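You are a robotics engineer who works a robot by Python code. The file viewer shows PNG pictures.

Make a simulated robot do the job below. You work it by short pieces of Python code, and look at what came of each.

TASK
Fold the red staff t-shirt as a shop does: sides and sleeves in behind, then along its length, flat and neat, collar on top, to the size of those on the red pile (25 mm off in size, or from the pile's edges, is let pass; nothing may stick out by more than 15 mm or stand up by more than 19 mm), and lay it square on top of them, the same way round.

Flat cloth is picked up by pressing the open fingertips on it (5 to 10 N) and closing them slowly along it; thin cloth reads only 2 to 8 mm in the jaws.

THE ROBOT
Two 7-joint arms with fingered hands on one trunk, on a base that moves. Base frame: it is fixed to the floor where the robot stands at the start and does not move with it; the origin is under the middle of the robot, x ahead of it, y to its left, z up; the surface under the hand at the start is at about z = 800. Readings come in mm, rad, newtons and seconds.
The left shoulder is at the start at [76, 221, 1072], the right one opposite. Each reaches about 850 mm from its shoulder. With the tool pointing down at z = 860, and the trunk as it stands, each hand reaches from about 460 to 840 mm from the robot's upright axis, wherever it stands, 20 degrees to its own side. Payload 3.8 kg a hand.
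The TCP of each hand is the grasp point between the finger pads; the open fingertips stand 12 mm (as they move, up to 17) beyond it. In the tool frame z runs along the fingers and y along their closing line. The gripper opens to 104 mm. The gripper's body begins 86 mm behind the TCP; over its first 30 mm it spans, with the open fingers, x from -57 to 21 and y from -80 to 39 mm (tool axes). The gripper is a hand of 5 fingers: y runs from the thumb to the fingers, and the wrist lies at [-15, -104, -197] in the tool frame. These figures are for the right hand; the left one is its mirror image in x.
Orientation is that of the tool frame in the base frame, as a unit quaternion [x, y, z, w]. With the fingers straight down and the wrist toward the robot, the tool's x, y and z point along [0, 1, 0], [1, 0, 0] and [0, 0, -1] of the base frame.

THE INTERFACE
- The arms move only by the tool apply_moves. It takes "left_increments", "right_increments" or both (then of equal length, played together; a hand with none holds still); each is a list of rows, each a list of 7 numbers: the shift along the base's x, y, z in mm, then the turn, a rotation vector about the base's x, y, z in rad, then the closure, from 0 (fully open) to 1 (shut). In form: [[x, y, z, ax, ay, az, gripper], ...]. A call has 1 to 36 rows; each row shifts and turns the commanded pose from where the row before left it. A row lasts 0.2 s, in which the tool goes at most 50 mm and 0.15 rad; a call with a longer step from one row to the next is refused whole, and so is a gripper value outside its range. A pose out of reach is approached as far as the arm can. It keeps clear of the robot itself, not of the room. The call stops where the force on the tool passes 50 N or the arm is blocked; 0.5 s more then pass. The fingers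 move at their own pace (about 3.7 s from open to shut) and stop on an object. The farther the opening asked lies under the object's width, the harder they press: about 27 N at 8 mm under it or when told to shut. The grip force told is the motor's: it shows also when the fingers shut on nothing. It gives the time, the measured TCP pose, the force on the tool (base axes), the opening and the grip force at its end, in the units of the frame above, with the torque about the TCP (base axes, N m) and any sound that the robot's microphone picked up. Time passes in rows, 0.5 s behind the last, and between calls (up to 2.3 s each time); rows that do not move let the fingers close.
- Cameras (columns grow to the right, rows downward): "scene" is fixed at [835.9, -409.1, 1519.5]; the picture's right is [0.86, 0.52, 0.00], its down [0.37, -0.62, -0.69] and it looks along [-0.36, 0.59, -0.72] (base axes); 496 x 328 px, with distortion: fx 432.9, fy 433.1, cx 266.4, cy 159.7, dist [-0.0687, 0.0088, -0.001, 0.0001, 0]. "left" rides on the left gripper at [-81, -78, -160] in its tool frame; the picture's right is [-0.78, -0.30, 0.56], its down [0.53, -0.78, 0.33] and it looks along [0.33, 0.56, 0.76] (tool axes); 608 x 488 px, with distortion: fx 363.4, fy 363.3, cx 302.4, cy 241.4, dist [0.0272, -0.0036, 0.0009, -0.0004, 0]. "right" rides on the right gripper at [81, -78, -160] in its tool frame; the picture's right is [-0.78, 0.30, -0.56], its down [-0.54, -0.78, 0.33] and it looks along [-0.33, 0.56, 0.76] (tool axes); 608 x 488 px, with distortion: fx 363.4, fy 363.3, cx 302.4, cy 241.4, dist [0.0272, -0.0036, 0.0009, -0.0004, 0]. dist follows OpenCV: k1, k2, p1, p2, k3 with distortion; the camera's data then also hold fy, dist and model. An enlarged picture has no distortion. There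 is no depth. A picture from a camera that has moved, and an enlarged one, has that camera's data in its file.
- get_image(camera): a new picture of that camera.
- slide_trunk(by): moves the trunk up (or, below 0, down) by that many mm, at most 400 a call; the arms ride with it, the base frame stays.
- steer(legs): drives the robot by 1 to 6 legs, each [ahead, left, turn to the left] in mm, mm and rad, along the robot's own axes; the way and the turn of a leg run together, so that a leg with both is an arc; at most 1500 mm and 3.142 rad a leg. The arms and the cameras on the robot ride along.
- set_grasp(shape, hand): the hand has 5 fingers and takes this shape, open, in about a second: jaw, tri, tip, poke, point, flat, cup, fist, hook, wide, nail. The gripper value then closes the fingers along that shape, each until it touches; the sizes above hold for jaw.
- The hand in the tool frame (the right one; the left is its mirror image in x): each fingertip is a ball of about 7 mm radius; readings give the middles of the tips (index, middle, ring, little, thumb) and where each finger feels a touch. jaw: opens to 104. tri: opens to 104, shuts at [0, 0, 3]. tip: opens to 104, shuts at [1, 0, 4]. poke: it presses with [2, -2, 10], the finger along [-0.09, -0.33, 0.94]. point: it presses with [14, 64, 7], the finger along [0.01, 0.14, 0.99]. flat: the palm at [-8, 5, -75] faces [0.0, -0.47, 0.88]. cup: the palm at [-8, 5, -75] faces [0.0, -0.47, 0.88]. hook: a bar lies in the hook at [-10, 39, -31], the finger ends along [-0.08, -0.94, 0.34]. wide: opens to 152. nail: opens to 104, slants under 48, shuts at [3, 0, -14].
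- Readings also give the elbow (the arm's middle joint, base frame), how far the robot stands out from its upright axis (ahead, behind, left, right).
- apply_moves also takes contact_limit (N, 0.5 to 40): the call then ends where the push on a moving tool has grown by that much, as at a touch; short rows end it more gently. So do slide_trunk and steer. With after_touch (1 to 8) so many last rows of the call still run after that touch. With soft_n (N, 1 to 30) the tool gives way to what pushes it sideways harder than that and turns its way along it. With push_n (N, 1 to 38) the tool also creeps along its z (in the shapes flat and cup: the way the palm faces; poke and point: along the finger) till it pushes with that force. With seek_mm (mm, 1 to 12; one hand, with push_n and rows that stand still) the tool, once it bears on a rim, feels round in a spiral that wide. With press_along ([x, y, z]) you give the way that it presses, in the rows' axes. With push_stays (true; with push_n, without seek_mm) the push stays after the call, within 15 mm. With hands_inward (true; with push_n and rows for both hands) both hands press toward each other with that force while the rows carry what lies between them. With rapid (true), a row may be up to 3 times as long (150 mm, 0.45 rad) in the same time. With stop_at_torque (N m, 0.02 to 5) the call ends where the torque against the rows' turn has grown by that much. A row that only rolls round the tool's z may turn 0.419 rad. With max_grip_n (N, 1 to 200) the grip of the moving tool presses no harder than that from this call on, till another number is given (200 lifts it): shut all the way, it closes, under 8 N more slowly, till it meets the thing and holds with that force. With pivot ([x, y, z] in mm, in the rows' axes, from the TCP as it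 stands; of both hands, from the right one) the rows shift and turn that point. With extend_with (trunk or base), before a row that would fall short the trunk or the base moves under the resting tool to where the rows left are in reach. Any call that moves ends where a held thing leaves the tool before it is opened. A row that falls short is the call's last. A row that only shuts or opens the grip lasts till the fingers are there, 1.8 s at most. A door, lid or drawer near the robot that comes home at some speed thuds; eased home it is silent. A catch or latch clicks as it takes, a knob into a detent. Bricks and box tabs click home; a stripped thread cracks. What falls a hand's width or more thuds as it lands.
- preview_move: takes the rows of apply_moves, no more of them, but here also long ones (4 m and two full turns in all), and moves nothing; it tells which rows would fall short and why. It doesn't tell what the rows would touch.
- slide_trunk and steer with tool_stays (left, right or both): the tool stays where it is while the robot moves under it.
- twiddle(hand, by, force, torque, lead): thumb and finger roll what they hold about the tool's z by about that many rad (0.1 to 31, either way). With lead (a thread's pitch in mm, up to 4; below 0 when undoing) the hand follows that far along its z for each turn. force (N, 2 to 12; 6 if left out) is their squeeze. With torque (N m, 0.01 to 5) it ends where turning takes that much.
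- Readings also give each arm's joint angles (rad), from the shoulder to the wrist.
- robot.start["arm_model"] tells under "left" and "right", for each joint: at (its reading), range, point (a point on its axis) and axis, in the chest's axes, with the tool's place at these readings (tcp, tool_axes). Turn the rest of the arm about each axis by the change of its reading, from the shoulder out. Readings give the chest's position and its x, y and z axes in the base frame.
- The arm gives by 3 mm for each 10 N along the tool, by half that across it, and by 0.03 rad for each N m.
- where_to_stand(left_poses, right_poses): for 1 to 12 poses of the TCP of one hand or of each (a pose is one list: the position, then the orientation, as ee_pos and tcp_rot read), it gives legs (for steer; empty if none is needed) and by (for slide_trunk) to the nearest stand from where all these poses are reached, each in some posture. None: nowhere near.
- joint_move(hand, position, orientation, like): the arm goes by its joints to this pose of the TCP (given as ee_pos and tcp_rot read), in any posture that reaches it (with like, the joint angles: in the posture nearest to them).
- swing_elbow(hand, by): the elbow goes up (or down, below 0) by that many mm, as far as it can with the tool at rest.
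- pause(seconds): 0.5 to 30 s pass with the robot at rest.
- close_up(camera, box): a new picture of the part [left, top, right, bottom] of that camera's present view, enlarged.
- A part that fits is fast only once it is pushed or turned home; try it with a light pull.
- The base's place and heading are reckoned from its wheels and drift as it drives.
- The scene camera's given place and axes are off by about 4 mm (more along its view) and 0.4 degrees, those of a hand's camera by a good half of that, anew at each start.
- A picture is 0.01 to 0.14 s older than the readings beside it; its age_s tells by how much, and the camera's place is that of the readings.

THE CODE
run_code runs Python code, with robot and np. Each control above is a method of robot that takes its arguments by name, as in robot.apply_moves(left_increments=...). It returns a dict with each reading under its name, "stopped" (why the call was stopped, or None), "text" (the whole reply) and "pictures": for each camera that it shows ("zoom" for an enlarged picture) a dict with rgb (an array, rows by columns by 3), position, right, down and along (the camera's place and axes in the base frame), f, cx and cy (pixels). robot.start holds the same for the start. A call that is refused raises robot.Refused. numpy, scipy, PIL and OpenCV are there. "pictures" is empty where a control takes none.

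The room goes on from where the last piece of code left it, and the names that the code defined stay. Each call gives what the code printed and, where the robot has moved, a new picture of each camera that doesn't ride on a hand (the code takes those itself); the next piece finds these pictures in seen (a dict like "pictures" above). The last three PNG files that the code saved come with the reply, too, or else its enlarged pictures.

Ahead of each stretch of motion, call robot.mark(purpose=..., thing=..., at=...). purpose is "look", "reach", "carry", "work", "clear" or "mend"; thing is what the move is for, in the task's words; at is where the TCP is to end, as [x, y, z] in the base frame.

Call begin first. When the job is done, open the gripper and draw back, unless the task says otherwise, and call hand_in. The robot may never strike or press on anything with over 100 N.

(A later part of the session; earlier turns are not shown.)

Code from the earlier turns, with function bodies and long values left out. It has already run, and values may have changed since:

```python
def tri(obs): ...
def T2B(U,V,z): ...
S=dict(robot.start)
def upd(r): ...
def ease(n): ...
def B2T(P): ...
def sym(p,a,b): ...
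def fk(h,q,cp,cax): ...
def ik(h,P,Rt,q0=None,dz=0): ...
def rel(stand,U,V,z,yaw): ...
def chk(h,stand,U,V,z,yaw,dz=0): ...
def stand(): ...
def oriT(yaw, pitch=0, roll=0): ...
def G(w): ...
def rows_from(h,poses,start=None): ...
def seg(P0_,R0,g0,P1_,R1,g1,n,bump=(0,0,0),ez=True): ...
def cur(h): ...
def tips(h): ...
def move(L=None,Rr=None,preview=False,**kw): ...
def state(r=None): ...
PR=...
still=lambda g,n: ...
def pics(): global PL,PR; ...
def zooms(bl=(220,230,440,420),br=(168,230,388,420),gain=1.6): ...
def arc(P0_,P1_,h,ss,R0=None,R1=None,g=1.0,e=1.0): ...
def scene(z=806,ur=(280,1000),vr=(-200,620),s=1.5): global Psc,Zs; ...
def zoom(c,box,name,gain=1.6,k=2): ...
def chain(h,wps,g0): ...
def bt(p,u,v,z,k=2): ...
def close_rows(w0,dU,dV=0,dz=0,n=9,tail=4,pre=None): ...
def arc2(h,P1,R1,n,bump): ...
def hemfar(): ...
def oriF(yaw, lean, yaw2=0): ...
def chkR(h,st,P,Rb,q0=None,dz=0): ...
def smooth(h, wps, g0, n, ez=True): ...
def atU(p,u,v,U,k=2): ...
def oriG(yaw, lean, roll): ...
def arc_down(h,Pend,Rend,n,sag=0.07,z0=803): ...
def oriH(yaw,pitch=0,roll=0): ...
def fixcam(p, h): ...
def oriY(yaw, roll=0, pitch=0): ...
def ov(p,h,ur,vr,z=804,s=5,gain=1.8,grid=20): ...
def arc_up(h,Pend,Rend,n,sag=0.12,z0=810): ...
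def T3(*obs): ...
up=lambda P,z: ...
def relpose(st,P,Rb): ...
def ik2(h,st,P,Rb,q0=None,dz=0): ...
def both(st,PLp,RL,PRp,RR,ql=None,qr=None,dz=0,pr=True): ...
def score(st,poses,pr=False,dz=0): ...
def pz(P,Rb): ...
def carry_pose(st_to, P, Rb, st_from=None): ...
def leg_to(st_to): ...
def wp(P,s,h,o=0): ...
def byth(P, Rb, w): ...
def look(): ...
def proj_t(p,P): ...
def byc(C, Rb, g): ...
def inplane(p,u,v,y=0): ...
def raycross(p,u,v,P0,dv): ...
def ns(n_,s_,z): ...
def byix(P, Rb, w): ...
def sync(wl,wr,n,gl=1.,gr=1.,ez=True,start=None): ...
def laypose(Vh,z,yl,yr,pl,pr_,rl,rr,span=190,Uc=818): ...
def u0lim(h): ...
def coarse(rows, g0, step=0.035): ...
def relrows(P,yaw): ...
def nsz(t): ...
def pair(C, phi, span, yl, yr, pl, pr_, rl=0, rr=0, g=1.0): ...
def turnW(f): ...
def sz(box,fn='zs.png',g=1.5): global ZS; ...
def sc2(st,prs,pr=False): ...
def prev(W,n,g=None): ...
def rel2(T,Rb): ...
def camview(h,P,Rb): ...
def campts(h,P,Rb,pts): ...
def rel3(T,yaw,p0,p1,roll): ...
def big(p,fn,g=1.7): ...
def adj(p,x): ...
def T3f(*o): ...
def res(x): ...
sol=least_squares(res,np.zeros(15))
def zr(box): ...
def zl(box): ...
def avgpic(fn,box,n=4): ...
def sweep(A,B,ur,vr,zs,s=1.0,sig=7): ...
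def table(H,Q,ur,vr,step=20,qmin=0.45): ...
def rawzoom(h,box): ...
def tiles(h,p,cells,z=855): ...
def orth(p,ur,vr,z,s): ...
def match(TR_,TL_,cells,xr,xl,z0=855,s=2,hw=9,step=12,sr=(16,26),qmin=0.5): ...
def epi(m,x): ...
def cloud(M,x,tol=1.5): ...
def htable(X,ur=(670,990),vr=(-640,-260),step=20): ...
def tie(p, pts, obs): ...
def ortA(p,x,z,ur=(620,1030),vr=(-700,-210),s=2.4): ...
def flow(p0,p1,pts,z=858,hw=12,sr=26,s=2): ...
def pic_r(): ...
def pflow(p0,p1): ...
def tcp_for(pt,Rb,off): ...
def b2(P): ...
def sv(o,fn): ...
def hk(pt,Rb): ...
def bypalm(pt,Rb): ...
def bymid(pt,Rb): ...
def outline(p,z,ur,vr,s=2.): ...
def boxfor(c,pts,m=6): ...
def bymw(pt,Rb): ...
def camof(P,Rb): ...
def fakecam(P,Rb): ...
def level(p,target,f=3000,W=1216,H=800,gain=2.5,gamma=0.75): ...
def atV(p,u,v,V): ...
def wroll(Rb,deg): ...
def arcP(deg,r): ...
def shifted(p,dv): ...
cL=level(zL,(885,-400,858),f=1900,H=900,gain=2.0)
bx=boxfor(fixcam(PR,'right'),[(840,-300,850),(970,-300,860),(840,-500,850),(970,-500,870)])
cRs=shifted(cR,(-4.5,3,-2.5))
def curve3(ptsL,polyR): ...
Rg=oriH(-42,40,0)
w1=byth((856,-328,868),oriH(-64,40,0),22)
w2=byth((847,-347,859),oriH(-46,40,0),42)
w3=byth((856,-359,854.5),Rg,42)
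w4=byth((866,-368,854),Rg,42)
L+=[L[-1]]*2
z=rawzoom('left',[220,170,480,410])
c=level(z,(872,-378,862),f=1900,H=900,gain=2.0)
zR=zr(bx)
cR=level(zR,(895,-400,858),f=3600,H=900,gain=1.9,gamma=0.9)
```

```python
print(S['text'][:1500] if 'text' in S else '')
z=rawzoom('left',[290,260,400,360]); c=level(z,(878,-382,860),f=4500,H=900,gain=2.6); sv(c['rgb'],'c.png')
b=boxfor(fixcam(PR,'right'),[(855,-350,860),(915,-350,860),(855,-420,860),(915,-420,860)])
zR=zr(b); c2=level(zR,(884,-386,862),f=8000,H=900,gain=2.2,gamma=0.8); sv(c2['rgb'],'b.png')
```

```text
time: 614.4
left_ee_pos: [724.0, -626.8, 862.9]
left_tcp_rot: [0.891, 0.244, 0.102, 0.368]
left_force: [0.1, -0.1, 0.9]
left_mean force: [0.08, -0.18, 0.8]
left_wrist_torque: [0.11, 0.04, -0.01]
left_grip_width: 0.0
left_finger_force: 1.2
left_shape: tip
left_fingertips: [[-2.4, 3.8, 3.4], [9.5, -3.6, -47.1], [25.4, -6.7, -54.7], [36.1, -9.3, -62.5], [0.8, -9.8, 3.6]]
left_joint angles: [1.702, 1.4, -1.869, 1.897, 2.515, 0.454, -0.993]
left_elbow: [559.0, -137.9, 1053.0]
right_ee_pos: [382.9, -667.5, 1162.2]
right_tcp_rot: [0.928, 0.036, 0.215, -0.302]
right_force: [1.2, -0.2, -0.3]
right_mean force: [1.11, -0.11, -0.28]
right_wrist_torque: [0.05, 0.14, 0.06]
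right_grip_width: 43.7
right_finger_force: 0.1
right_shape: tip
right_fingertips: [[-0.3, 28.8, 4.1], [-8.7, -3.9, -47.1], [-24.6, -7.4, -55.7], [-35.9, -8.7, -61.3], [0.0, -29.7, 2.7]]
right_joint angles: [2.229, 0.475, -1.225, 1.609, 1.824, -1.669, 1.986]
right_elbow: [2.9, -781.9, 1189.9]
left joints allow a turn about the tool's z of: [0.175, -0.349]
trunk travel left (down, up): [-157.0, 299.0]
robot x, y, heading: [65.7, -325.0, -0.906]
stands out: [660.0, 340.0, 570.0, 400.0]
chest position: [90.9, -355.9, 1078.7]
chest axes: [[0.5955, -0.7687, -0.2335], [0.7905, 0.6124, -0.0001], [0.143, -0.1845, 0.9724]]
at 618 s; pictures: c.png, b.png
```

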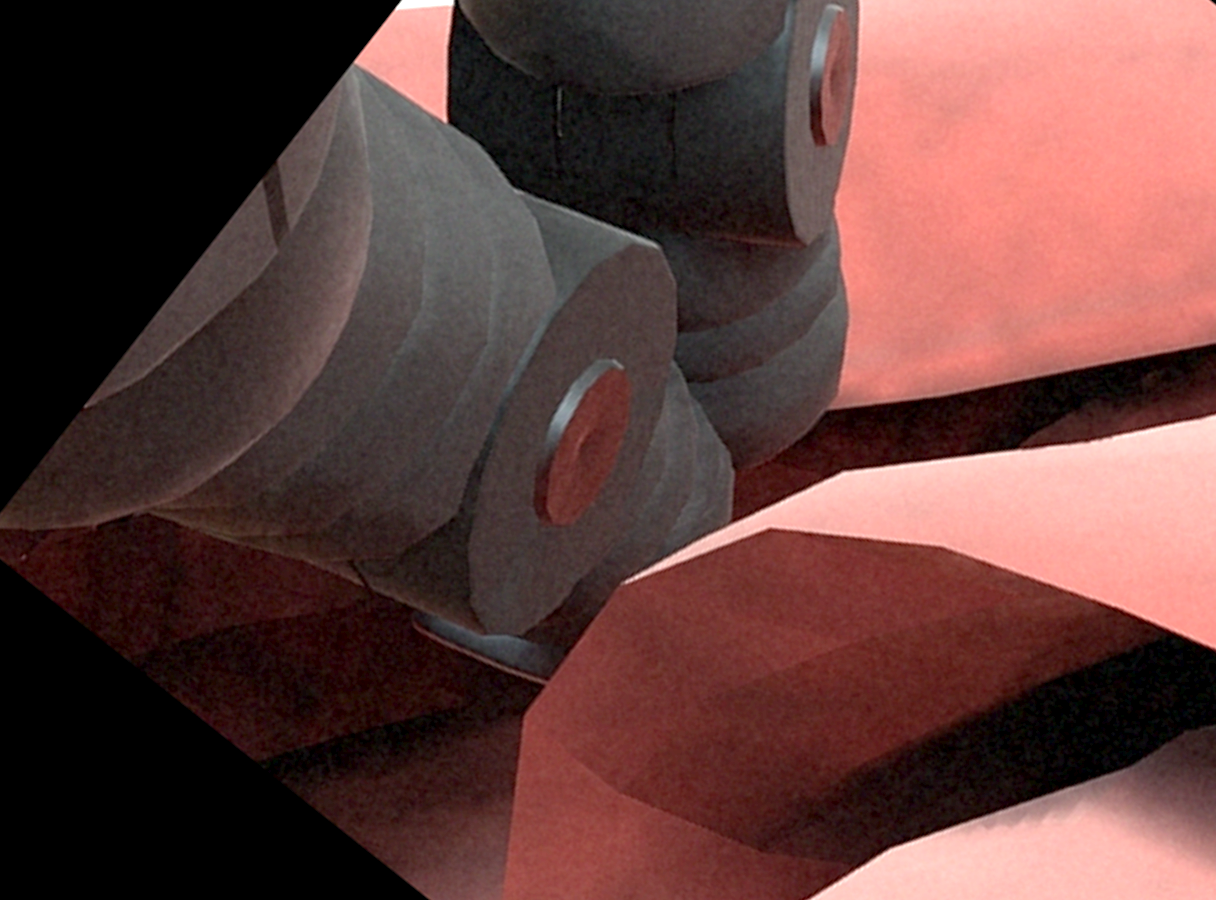

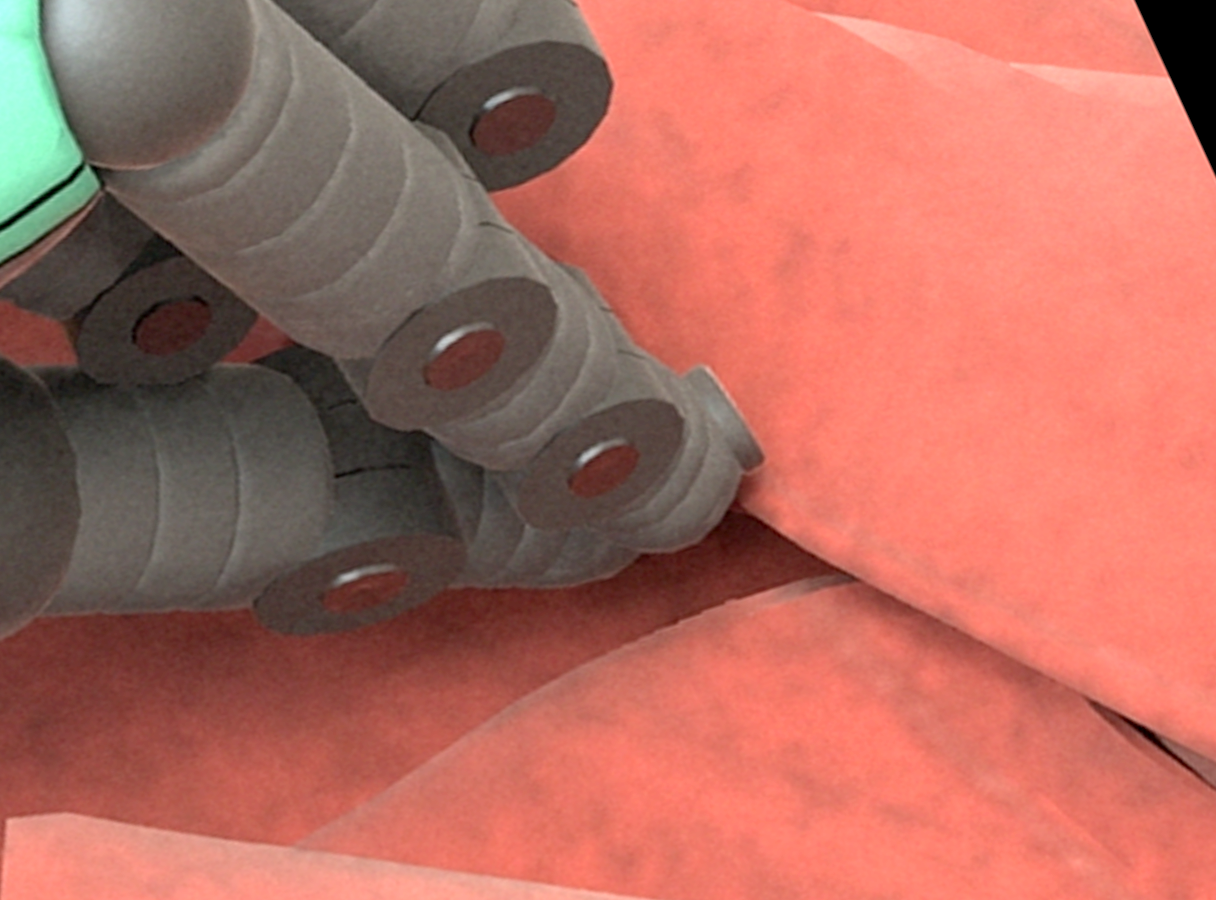

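```python
robot.mark(purpose='mend',thing='red staff t-shirt: far flap, to slide it inward',at=b2((888,-352,896)))
g=G(2)
w1=((868,-371,874),oriH(-46,38,0),g)
w2=((872,-360,893),oriH(-58,22,0),g)
w3=((888,-352,896),oriH(-72,4,0),g)
L=smooth('left',[w1,w2,w3],g,11)
print(move(L,preview=True))
r=move(L)
print(tips('left').round(1), S.get('left_elbow'))
zL=rawzoom('left',[220,200,500,460]); cL=level(zL,(890,-355,858),f=1700,H=900,gain=2.0); sv(cL['rgb'],'c.png')
zR=zr(bx); cR=level(zR,(895,-400,858),f=3600,H=900,gain=1.9,gamma=0.9); sv(cR['rgb'],'b.png')
```

```text
left hand would fall short: row 4, 5, 6, 7, 8, 9, 10 (row 4: joint 3, 5 at its end (1 is at the shoulder); short by 7.0 mm and 0.087 rad; another posture of the arm reaches the last pose; with extend_with the robot looks for a place from which the rows are in reach)
left fingertips at the last pose, as now bent (base frame): [[740.0, -605.0, 892.0], [751.0, -595.0, 955.0], [767.0, -593.0, 962.0], [779.0, -591.0, 967.0], [744.0, -596.0, 892.0]]
t 619.7 stopped: None
  left [ 869.9 -369.9  875.9] ypr [-47.7 -35.9  -0.3] F [0.0, 0.0, 0.6] w 0.0 gf 2.9
  right [ 565.1 -522.6 1162. ] ypr [-59.   33.   30.1] F [1.2, 0.0, -0.2] w 43.7 gf 0.1
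  | left hand out of reach, approached as far as the arm can: row 4 (row 4: joint 3, 5 at its end (1 is at the shoulder); short by 7.0 mm and 0.087 rad)
[[ 873.4 -376.6  874.7]
 [ 853.8 -338.8  915.7]
 [ 862.  -322.7  921.5]
 [ 867.6 -311.9  925. ]
 [ 868.8 -366.9  869.9]] [555.9, -130.8, 1093.0]
at 620 s; pictures: scene, c.png, b.png
```

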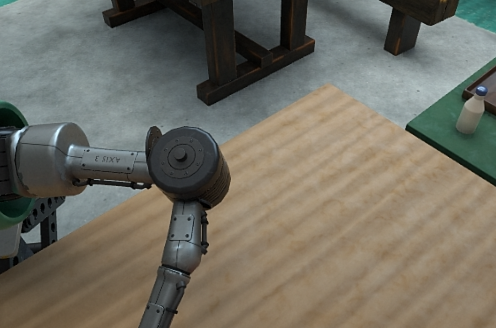

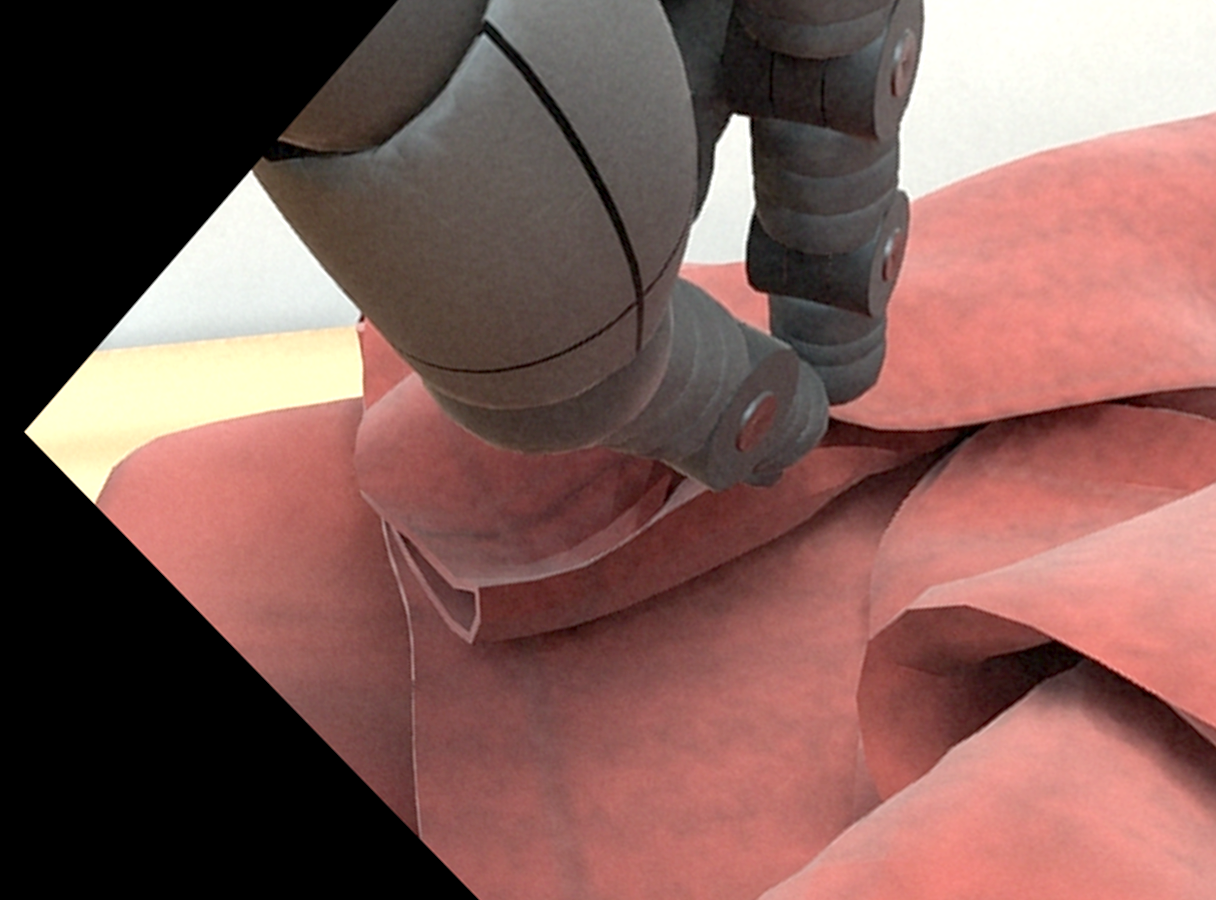

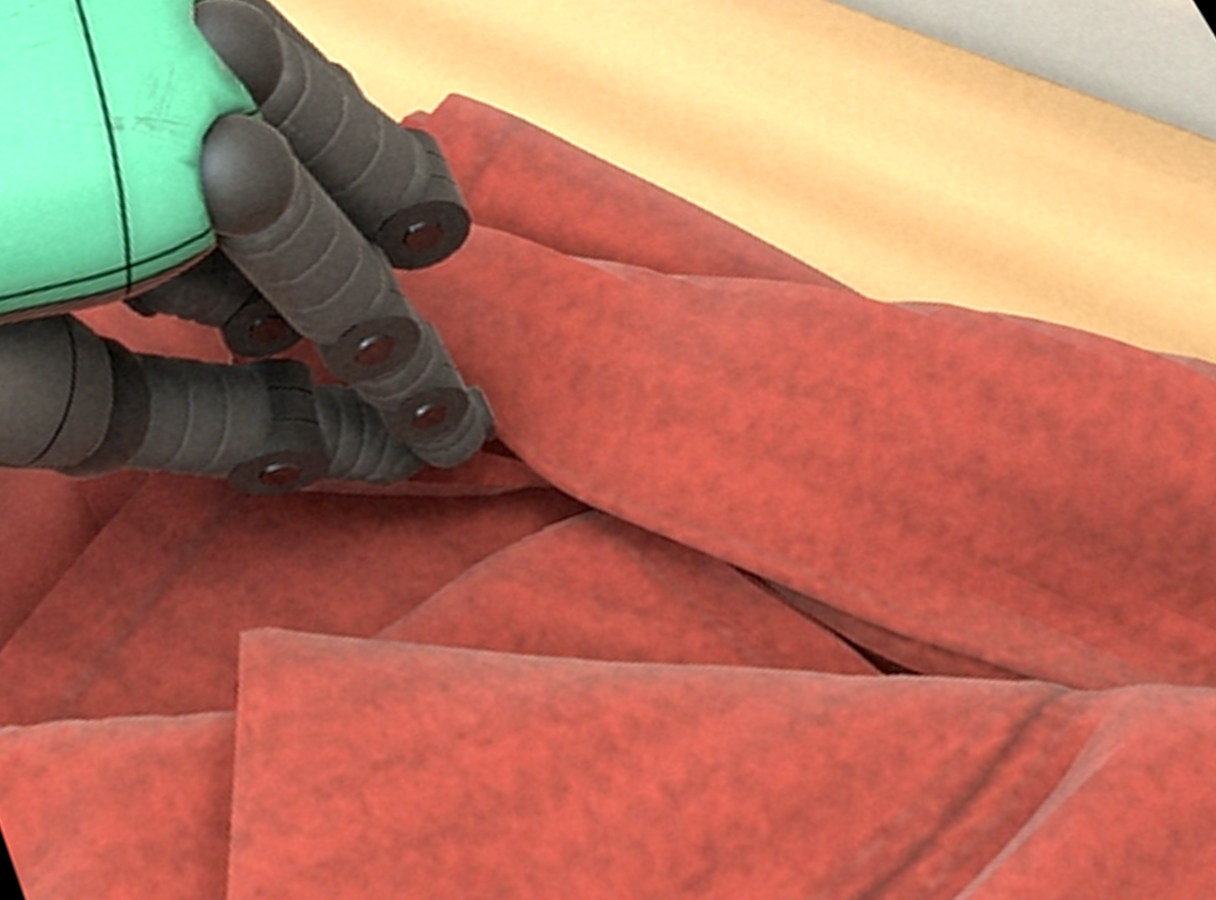

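```python
am=robot.start['arm_model']['left']
print(am.keys() if isinstance(am,dict) else type(am))
try:
    for j in am['joints']: print(j['range'])
except Exception as e: print(am)
print(S['left_joint angles'], S['left_elbow'], S['chest position'])
g=G(2)
for yaw,pit in [(-72,20),(-72,4),(-60,4),(-48,4),(-35,4),(-20,4),(-48,20),(-35,20),(-80,30)]:
    for mid in [None,(yaw,36)]:
        w=[((878,-360,890),oriH(*mid),g)] if mid else []
        w+=[((890,-352,894),oriH(yaw,pit,0),g)]
        L=smooth('left',w,g,12)+[((890,-352,870),oriH(yaw,pit,0),g),((890,-352,850),oriH(yaw,pit,0),g),((865,-348,850),oriH(yaw,pit,0),g),((840,-342,850),oriH(yaw,pit,0),g)]
        print(yaw,pit,mid,move(L,preview=True)[:150])
```

```text
dict_keys(['at', 'range', 'point', 'axis', 'slides', 'tcp', 'tool_axes'])
{'at': [2.14152, 0.98663, -1.26606, 2.18236, 1.45316, -1.69629, 1.16326], 'range': [[-1.15192, 2.96706], [-0.40143, 2.56563], [-2.56563, 2.56563], [0.03491, 2.51327], [-2.86234, 2.86234], [-2.00713, 2.00713], [-3.00197, 3.00197]], 'point': [[39.6, 152.1, 0.2], [39.6, 221.1, 0.2], [80.3, 294.2, 26.3], [190.2, 449.2, 107.4], [225.6, 364.9, 166.9], [258.8, 162.1, 253.4], [301.5, 161.8, 218.6]], 'axis': [[0.0, -1.0, 0.0], [-0.5404, 0.0, 0.8414], [-0.464, -0.8342, -0.2981], [0.7262, -0.1655, -0.6673], [-0.1489, 0.9097, -0.3877], [-0.5814, -0.3977, -0.7098], [-0.775, 0.0049, 0.632]], 'slides': [False, False, False, False, False, False, False], 'tcp': [407.3, 145.9, 86.8], 'tool_axes': [[0.0029, 1.0, -0.0042], [0.9711, -0.0018, 0.2386], [0.2386, -0.0048, -0.9711]]}
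[2.471, 1.389, -2.578, 1.894, 2.868, 0.216, -1.225] [555.9, -130.8, 1093.0] [90.9, -355.9, 1079.2]
-72 20 None left hand would fall short: row 3 (row 3: joint 3, 5 at its end (1 is at the shoulder); short by 4.0 mm and 0.052 rad; another posture of the arm reac
-72 20 (-72, 36) every row is in reach
-72 4 None left hand would fall short: row 4, 5, 6, 7, 8, 9 (row 4: joint 3, 5 at its end (1 is at the shoulder); short by 3.0 mm and 0.052 rad; another posture 
-72 4 (-72, 36) every row is in reach
-60 4 None left hand would fall short: row 4, 5, 6, 7, 8, 9 (row 4: joint 3, 5 at its end (1 is at the shoulder); short by 3.0 mm and 0.052 rad; another posture 
-60 4 (-60, 36) every row is in reach
-48 4 None left hand would fall short: row 4, 5, 6, 7, 8, 9 (row 4: joint 3, 5 at its end (1 is at the shoulder); short by 3.0 mm and 0.052 rad; another posture 
-48 4 (-48, 36) left hand would fall short: row 2, 4, 5, 6, 7, 8, 9, 10 (row 2: joint 3, 5 at its end (1 is at the shoulder); short by 9.0 mm and 0.017 rad; another p
-35 4 None left hand would fall short: row 4, 5, 6, 7, 8, 9 (row 4: joint 3, 5 at its end (1 is at the shoulder); short by 3.0 mm and 0.052 rad; another posture 
-35 4 (-35, 36) left hand would fall short: row 1, 2, 3, 4, 5, 6, 7, 8, 9, 10, 11 (row 1: joint 3, 5 at its end (1 is at the shoulder); short by 3.0 mm and 0.017 rad;
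-20 4 None left hand would fall short: row 3, 4, 5, 6, 7, 8, 9, 10 (row 3: joint 3, 5 at its end (1 is at the shoulder); short by 3.0 mm and 0.052 rad; another p
-20 4 (-20, 36) left hand would fall short: row 3, 4, 5, 6, 7, 8, 9, 10, 11, 12 (row 3: joint 3, 5 at its end (1 is at the shoulder); short by 3.0 mm and 0.052 rad; a
-48 20 None left hand would fall short: row 2 (row 2: joint 3, 5 at its end (1 is at the shoulder); short by 3.0 mm and 0.035 rad; another posture of the arm reac
-48 20 (-48, 36) left hand would fall short: row 2 (row 2: joint 3, 5 at its end (1 is at the shoulder); short by 8.0 mm and 0.0 rad; another posture of the arm reache
-35 20 None left hand would fall short: row 5, 6, 7, 8 (row 5: joint 3, 5 at its end (1 is at the shoulder); short by 3.0 mm and 0.035 rad; another posture of the
-35 20 (-35, 36) left hand would fall short: row 2, 4, 9 (row 2: joint 3, 5 at its end (1 is at the shoulder); short by 5.0 mm and 0.035 rad; another posture of the ar
-80 30 None every row is in reach
-80 30 (-80, 36) every row is in reach
at 620 s; pictures: scene
```

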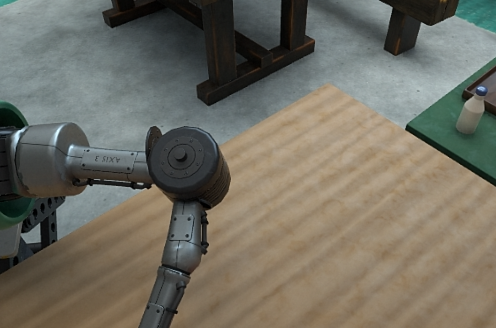

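```python
def go(L,**kw):
    t=move(L,preview=True)
    if not t.startswith('every'): print('NOT RUN:',t[:400]); return None
    r=move(L,**kw); print(' tips',tips('left')[[0,4]].round(1).tolist(),'elbow',np.round(B2T(S['left_elbow'])),'q',S['left_joint angles']); return r
g=G(2)
L=smooth('left',[((878,-360,890),oriH(-72,36,0),g),((890,-352,894),oriH(-72,4,0),g)],g,12)
r=go(L)
zL=rawzoom('left',[220,200,500,460]); cL=level(zL,(890,-355,858),f=1700,H=900,gain=2.0); sv(cL['rgb'],'c.png')
zR=zr(bx); cR=level(zR,(895,-400,858),f=3600,H=900,gain=1.9,gamma=0.9); sv(cR['rgb'],'b.png')
```

```text
t 622.9 stopped: None
  left [ 889.3 -352.3  893.5] ypr [-72.1  -4.   -0.1] F [-0.3, 0.4, 0.5] w 0.0 gf 3.5
  right [ 565.  -522.6 1162.1] ypr [-59.   33.   30.1] F [0.9, -0.1, -0.6] w 43.7 gf 0.0
 tips [[888.0, -356.8, 889.5], [888.7, -346.7, 890.9]] elbow [ 615.  -26. 1064.] q [1.724, 1.159, -1.422, 1.337, 1.888, -1.009, -0.571]
at 623 s; pictures: scene, c.png, b.png
```

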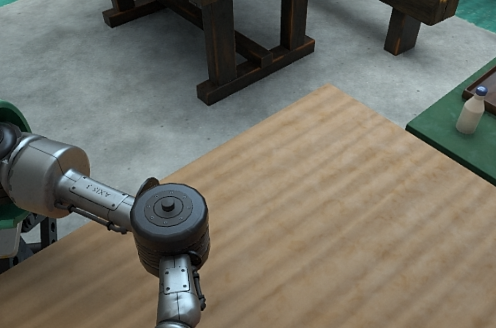

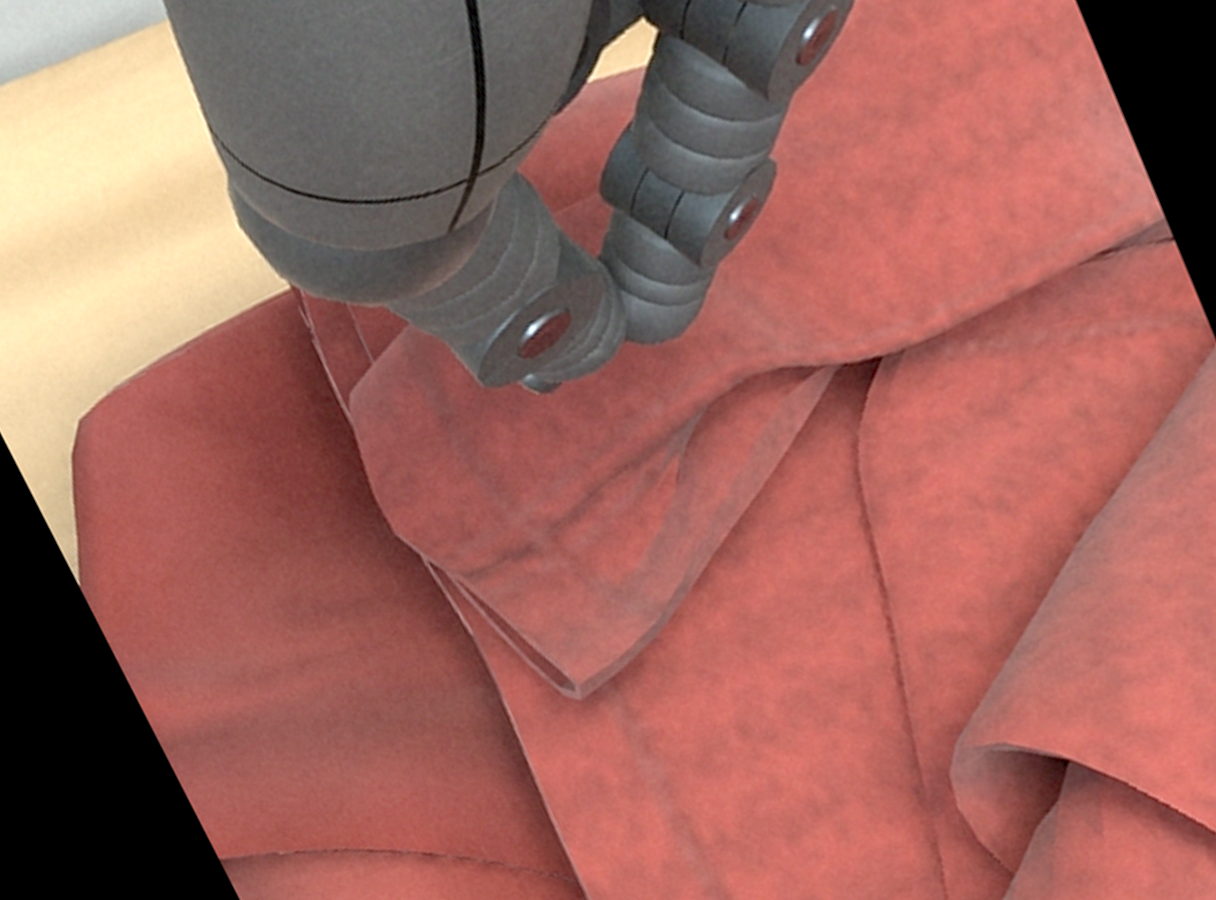

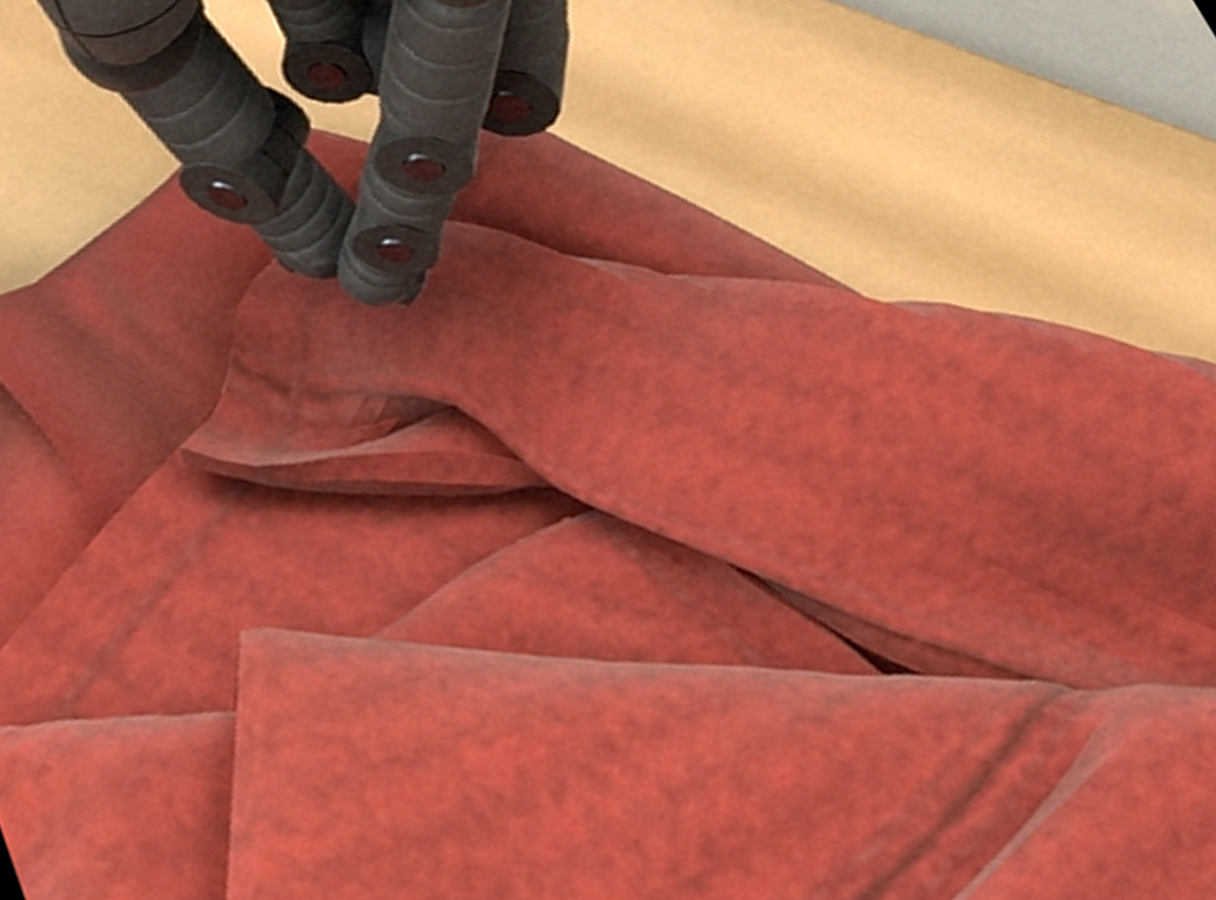

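```python
cRs=shifted(cR,(-4.5,3,-2.5))
print('cross',T3((cL,540,538),(cRs,295,392)))
print('corner',T3((cL,578,683),(cRs,183,448)))
print('seam at hem',T3((cL,462,575),(cRs,228,362)))
print('notch',T3((cL,755,372),(cRs,455,402)))
print('tip idx',T3((cL,655,300),(cRs,378,268)),tips('left')[0])
print('body hem',bt(cL,590,897,841,1),bt(cL,500,680,841,1))
print('cuff edge',bt(cL,860,430,843,1),bt(cL,885,620,843,1),bt(cL,940,890,843,1))
```

```text
cross (array([ 883.4, -341.6,  851.7]), array([2.6, 2.6]))
corner (array([ 860.1, -333.5,  858.8]), array([2.5, 2.5]))
seam at hem (array([ 882. , -329.4,  855.1]), array([2.7, 2.7]))
notch (array([ 882.6, -373.4,  868. ]), array([2.1, 2.1]))
tip idx (array([ 884.6, -358.6,  892.2]), array([1.2, 1.2])) [ 888.04905475 -356.77567694  889.46838877]
body hem [ 844.3 -324.9  841. ] [ 875.6 -329.6  841. ]
cuff edge [ 882.4 -392.8  843. ] [ 855.8 -377.8  843. ] [ 822.4 -361.8  843. ]
at 623 s; pictures: none, as the robot has not moved
```

```python
Rd=oriH(-72,0,0); g=G(6)
L=[((891,-350,884),oriH(-72,3,0),g),((892,-349,872),oriH(-72,1,0),g),((892,-348,862),Rd,g)]+[((892,-348,z),Rd,g) for z in (858,855,852,849,846,843)]
r=go(L,contact_limit=3)
P=cur('left')[0]; print(P)
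zL=rawzoom('left',[220,200,500,460]); cL=level(zL,(885,-355,848),f=1700,H=900,gain=2.0); sv(cL['rgb'],'c.png')
zR=zr(bx); cR=level(zR,(895,-400,858),f=3600,H=900,gain=1.9,gamma=0.9); sv(cR['rgb'],'b.png')
print([l for l in r['text'].split('\n') if 'touch' in l or 'force' in l])
```

```text
t 625.9 stopped: stopped in row 9 (left hand): the force on the tool changed by as much as was asked; the commanded pose now lies on the row's line, as far along as the tool got
  left [ 892.4 -347.5  852.9] ypr [-71.8  -0.    0.3] F [-0.2, 0.6, 2.3] w 6.1 gf 0.1
  right [ 564.8 -522.4 1162.2] ypr [-59.   33.   30.1] F [1.0, -0.4, -0.4] w 43.7 gf 0.1
 tips [[894.6, -357.5, 849.5], [888.8, -337.0, 849.6]] elbow [ 619.  -34. 1054.] q [1.67, 1.121, -1.44, 1.293, 1.841, -0.998, -0.576]
[ 892.36598376 -347.54994033  852.9       ]
['left_force: [-0.2, 0.6, 2.3]', 'left_finger_force: 0.1', 'right_force: [1.0, -0.4, -0.4]', 'right_finger_force: 0.1', "stopped in row 9 (left hand): the force on the tool changed by as much as was asked; the commanded pose now lies on the row's line, as far along as the tool got"]
at 626 s; pictures: scene, c.png, b.png
```

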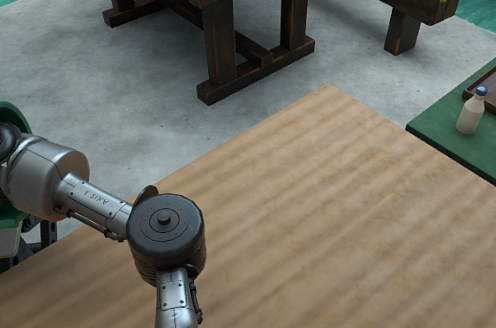

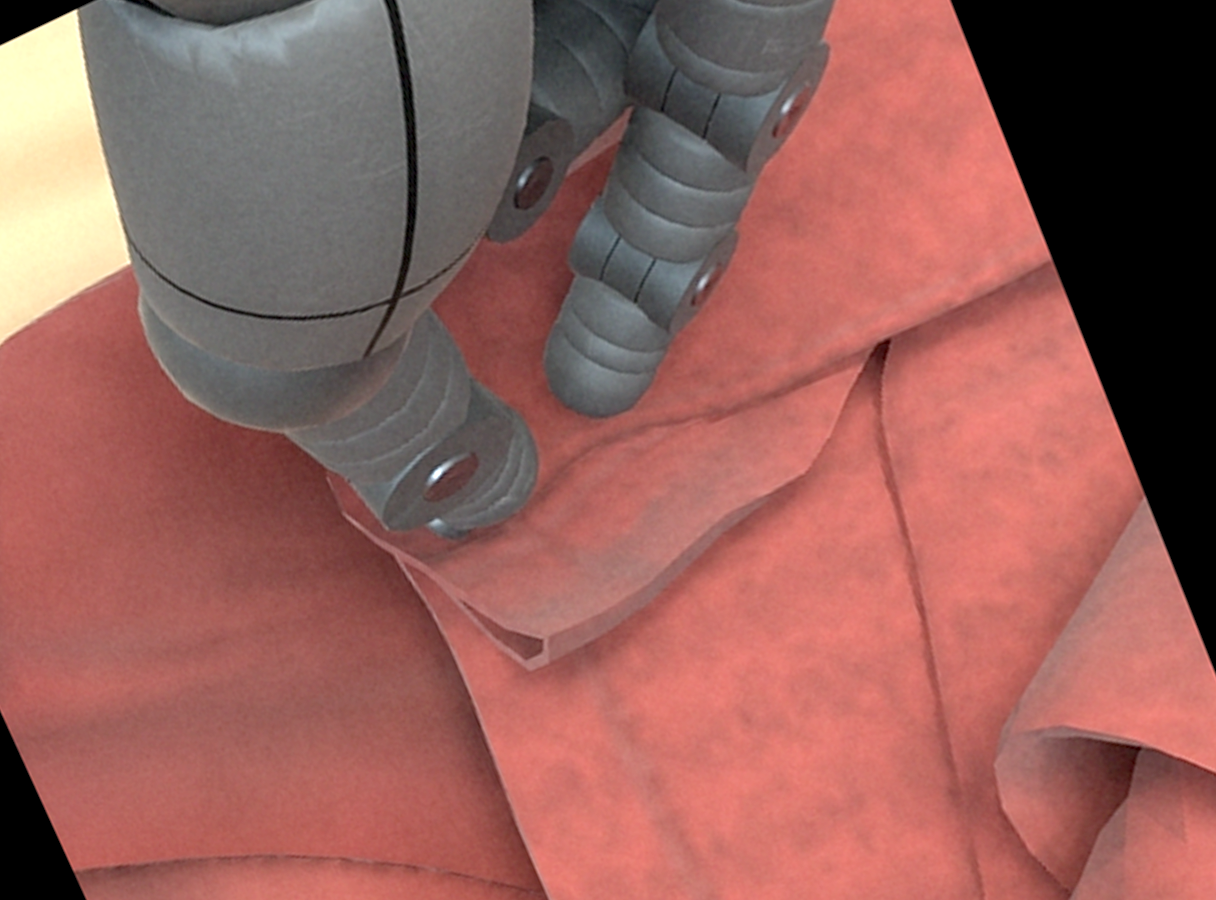

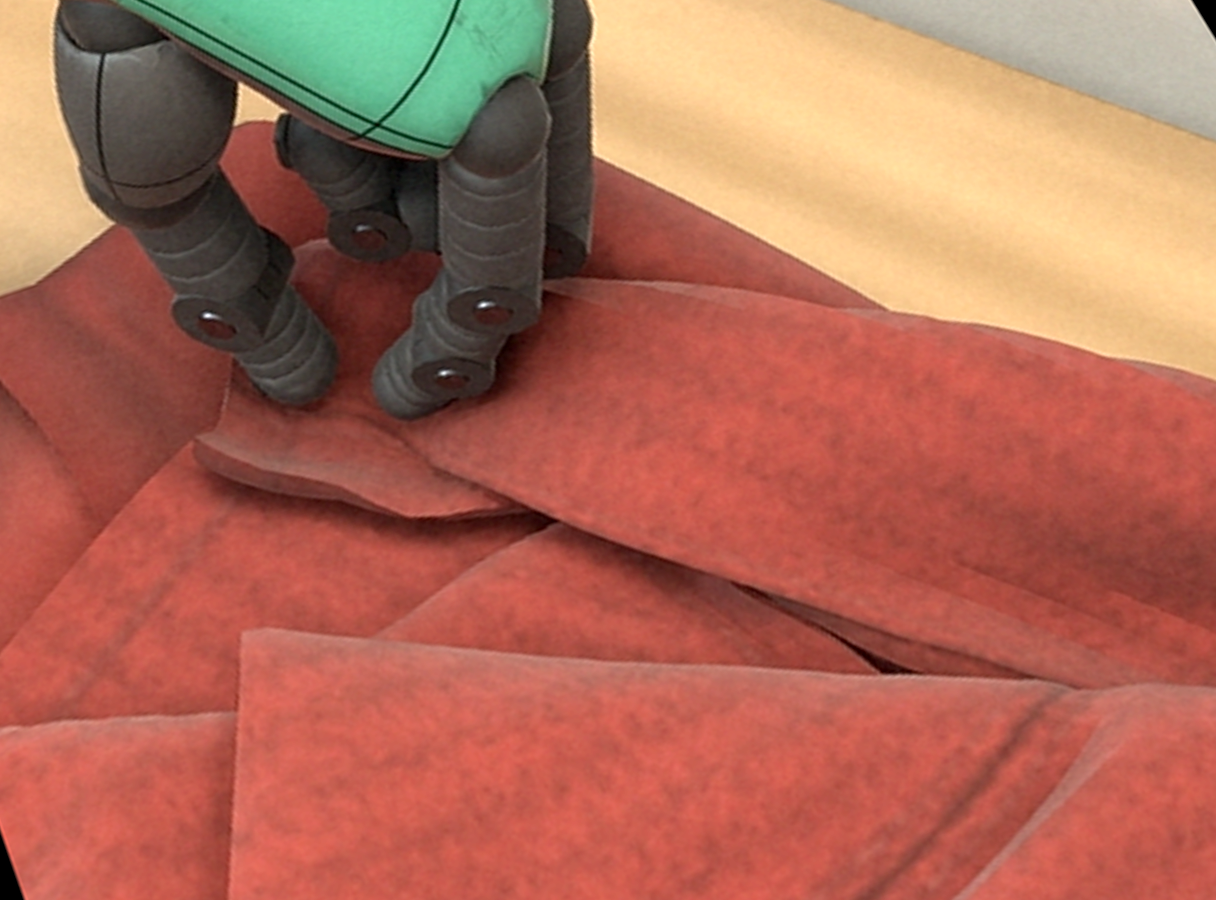

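```python
robot.mark(purpose='mend',thing='red staff t-shirt: far flap, slide it inward',at=b2((872,-344,852)))
def inc(dU,dV,dz,g): 
    v=T2B(dU,dV,dz); return [float(v[0]),float(v[1]),float(v[2]),0,0,0,g]
rows=[inc(-2,0.4,-0.6,G(6))]+[inc(-4.5,0.8,0,G(6))]*4
r=upd(robot.apply_moves(left_increments=rows)); state(r); print(tips('left')[[0,4]].round(1))
zL=rawzoom('left',[220,200,500,460]); cL=level(zL,(865,-352,848),f=1700,H=900,gain=2.0); sv(cL['rgb'],'c.png')
zR=zr(bx); cR=level(zR,(895,-400,858),f=3600,H=900,gain=1.9,gamma=0.9); sv(cR['rgb'],'b.png')
```

```text
t 627.5 stopped: None
  left [ 872.7 -344.3  852. ] ypr [-71.8  -0.1   0.5] F [0.6, -0.7, 2.3] w 7.2 gf 0.1
  right [ 565.  -522.7 1162.1] ypr [-59.   33.   30.1] F [1.0, -0.3, -0.1] w 43.7 gf 0.0
[[ 874.9 -354.2  848.6]
 [ 869.2 -333.9  848.5]]
at 627 s; pictures: scene, c.png, b.png
```

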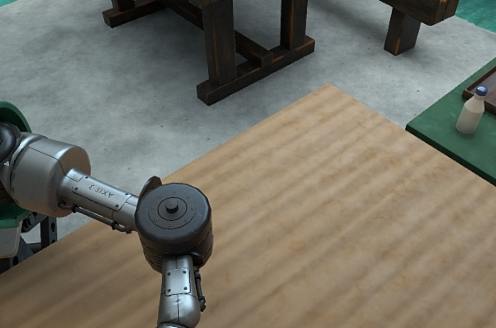

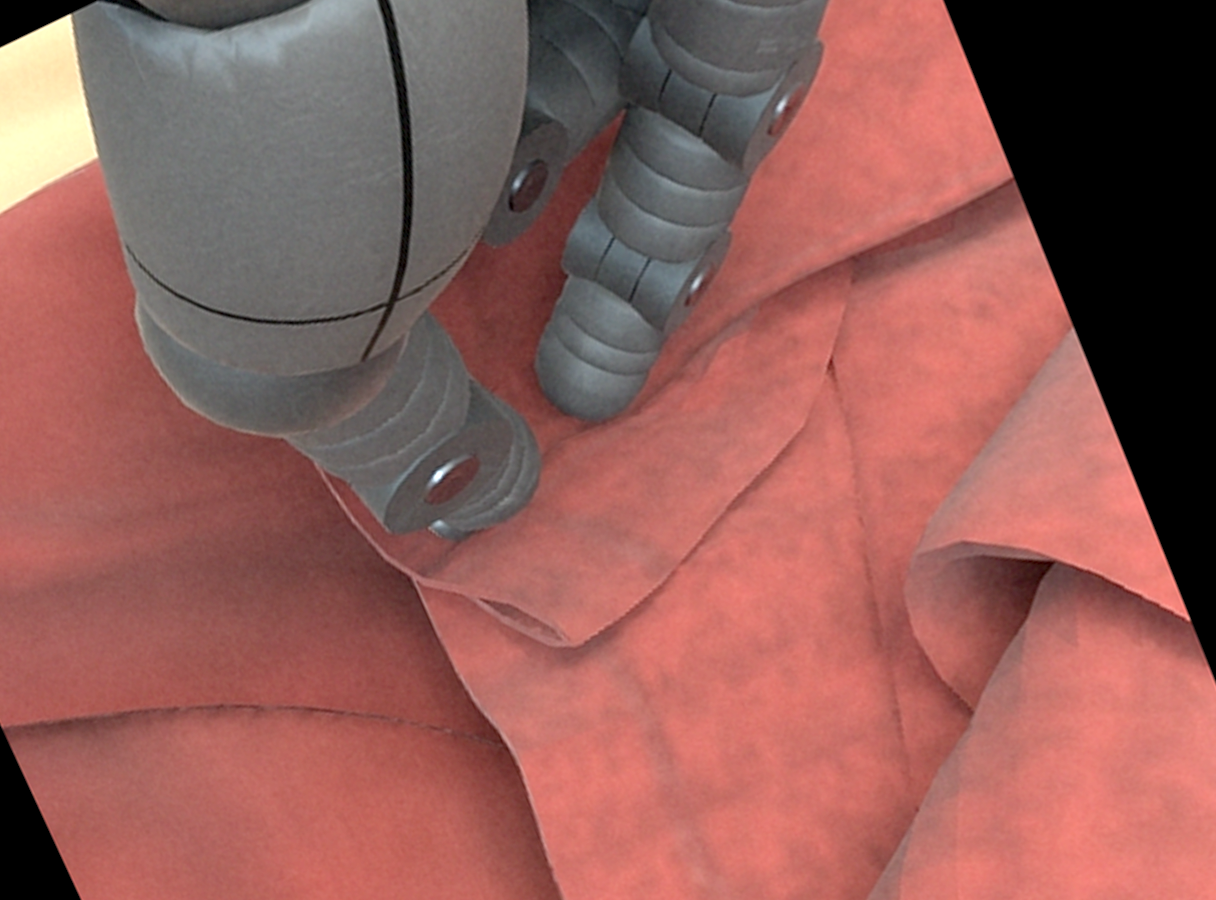

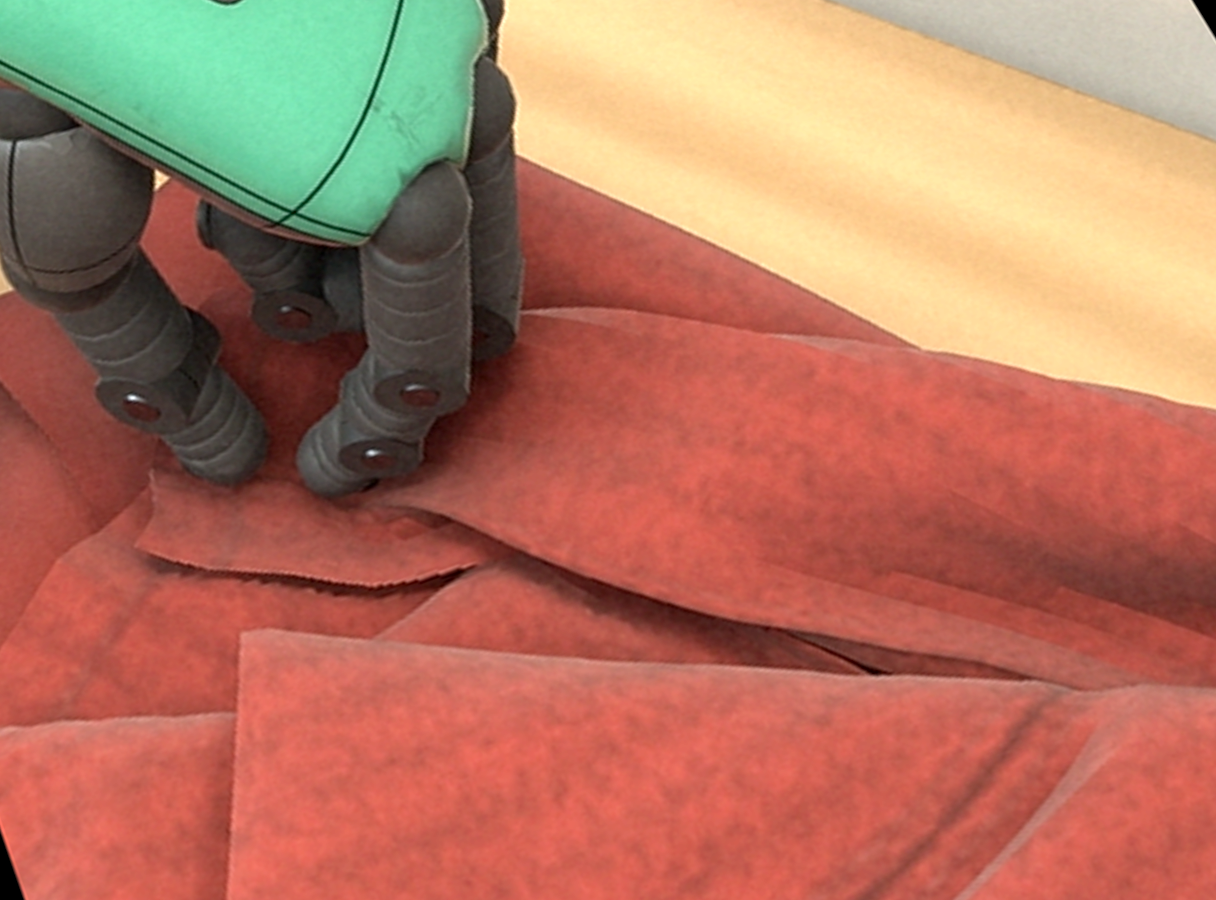

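```python
robot.mark(purpose='mend',thing='red staff t-shirt: far flap, slide it inward',at=b2((853,-341,854)))
rows=[inc(-2,0.4,1.6,G(6))]+[inc(-4.5,0.7,0.1,G(6))]*4
r=upd(robot.apply_moves(left_increments=rows)); state(r); print(tips('left')[[0,4]].round(1))
zL=rawzoom('left',[220,200,500,460]); cL=level(zL,(845,-350,848),f=1700,H=900,gain=2.0); sv(cL['rgb'],'c.png')
zR=zr(bx); cR=level(zR,(895,-400,858),f=3600,H=900,gain=1.9,gamma=0.9); sv(cR['rgb'],'b.png')
p=pic_r(); sv(ortA(p,sol.x[:6],852,ur=(640,1040),vr=(-690,-230),s=2.4),'a.png')
```

```text
t 629.0 stopped: None
  left [ 851.8 -341.3  853.4] ypr [-71.9  -0.1   0.3] F [0.0, 0.2, 0.9] w 6.7 gf 3.3
  right [ 565.  -522.5 1162.2] ypr [-59.   33.   30.1] F [0.8, -0.2, -0.3] w 43.7 gf 0.1
[[ 851.6 -348.6  850.5]
 [ 849.  -335.8  851.9]]
at 629 s; pictures: scene, c.png, b.png, a.png
```

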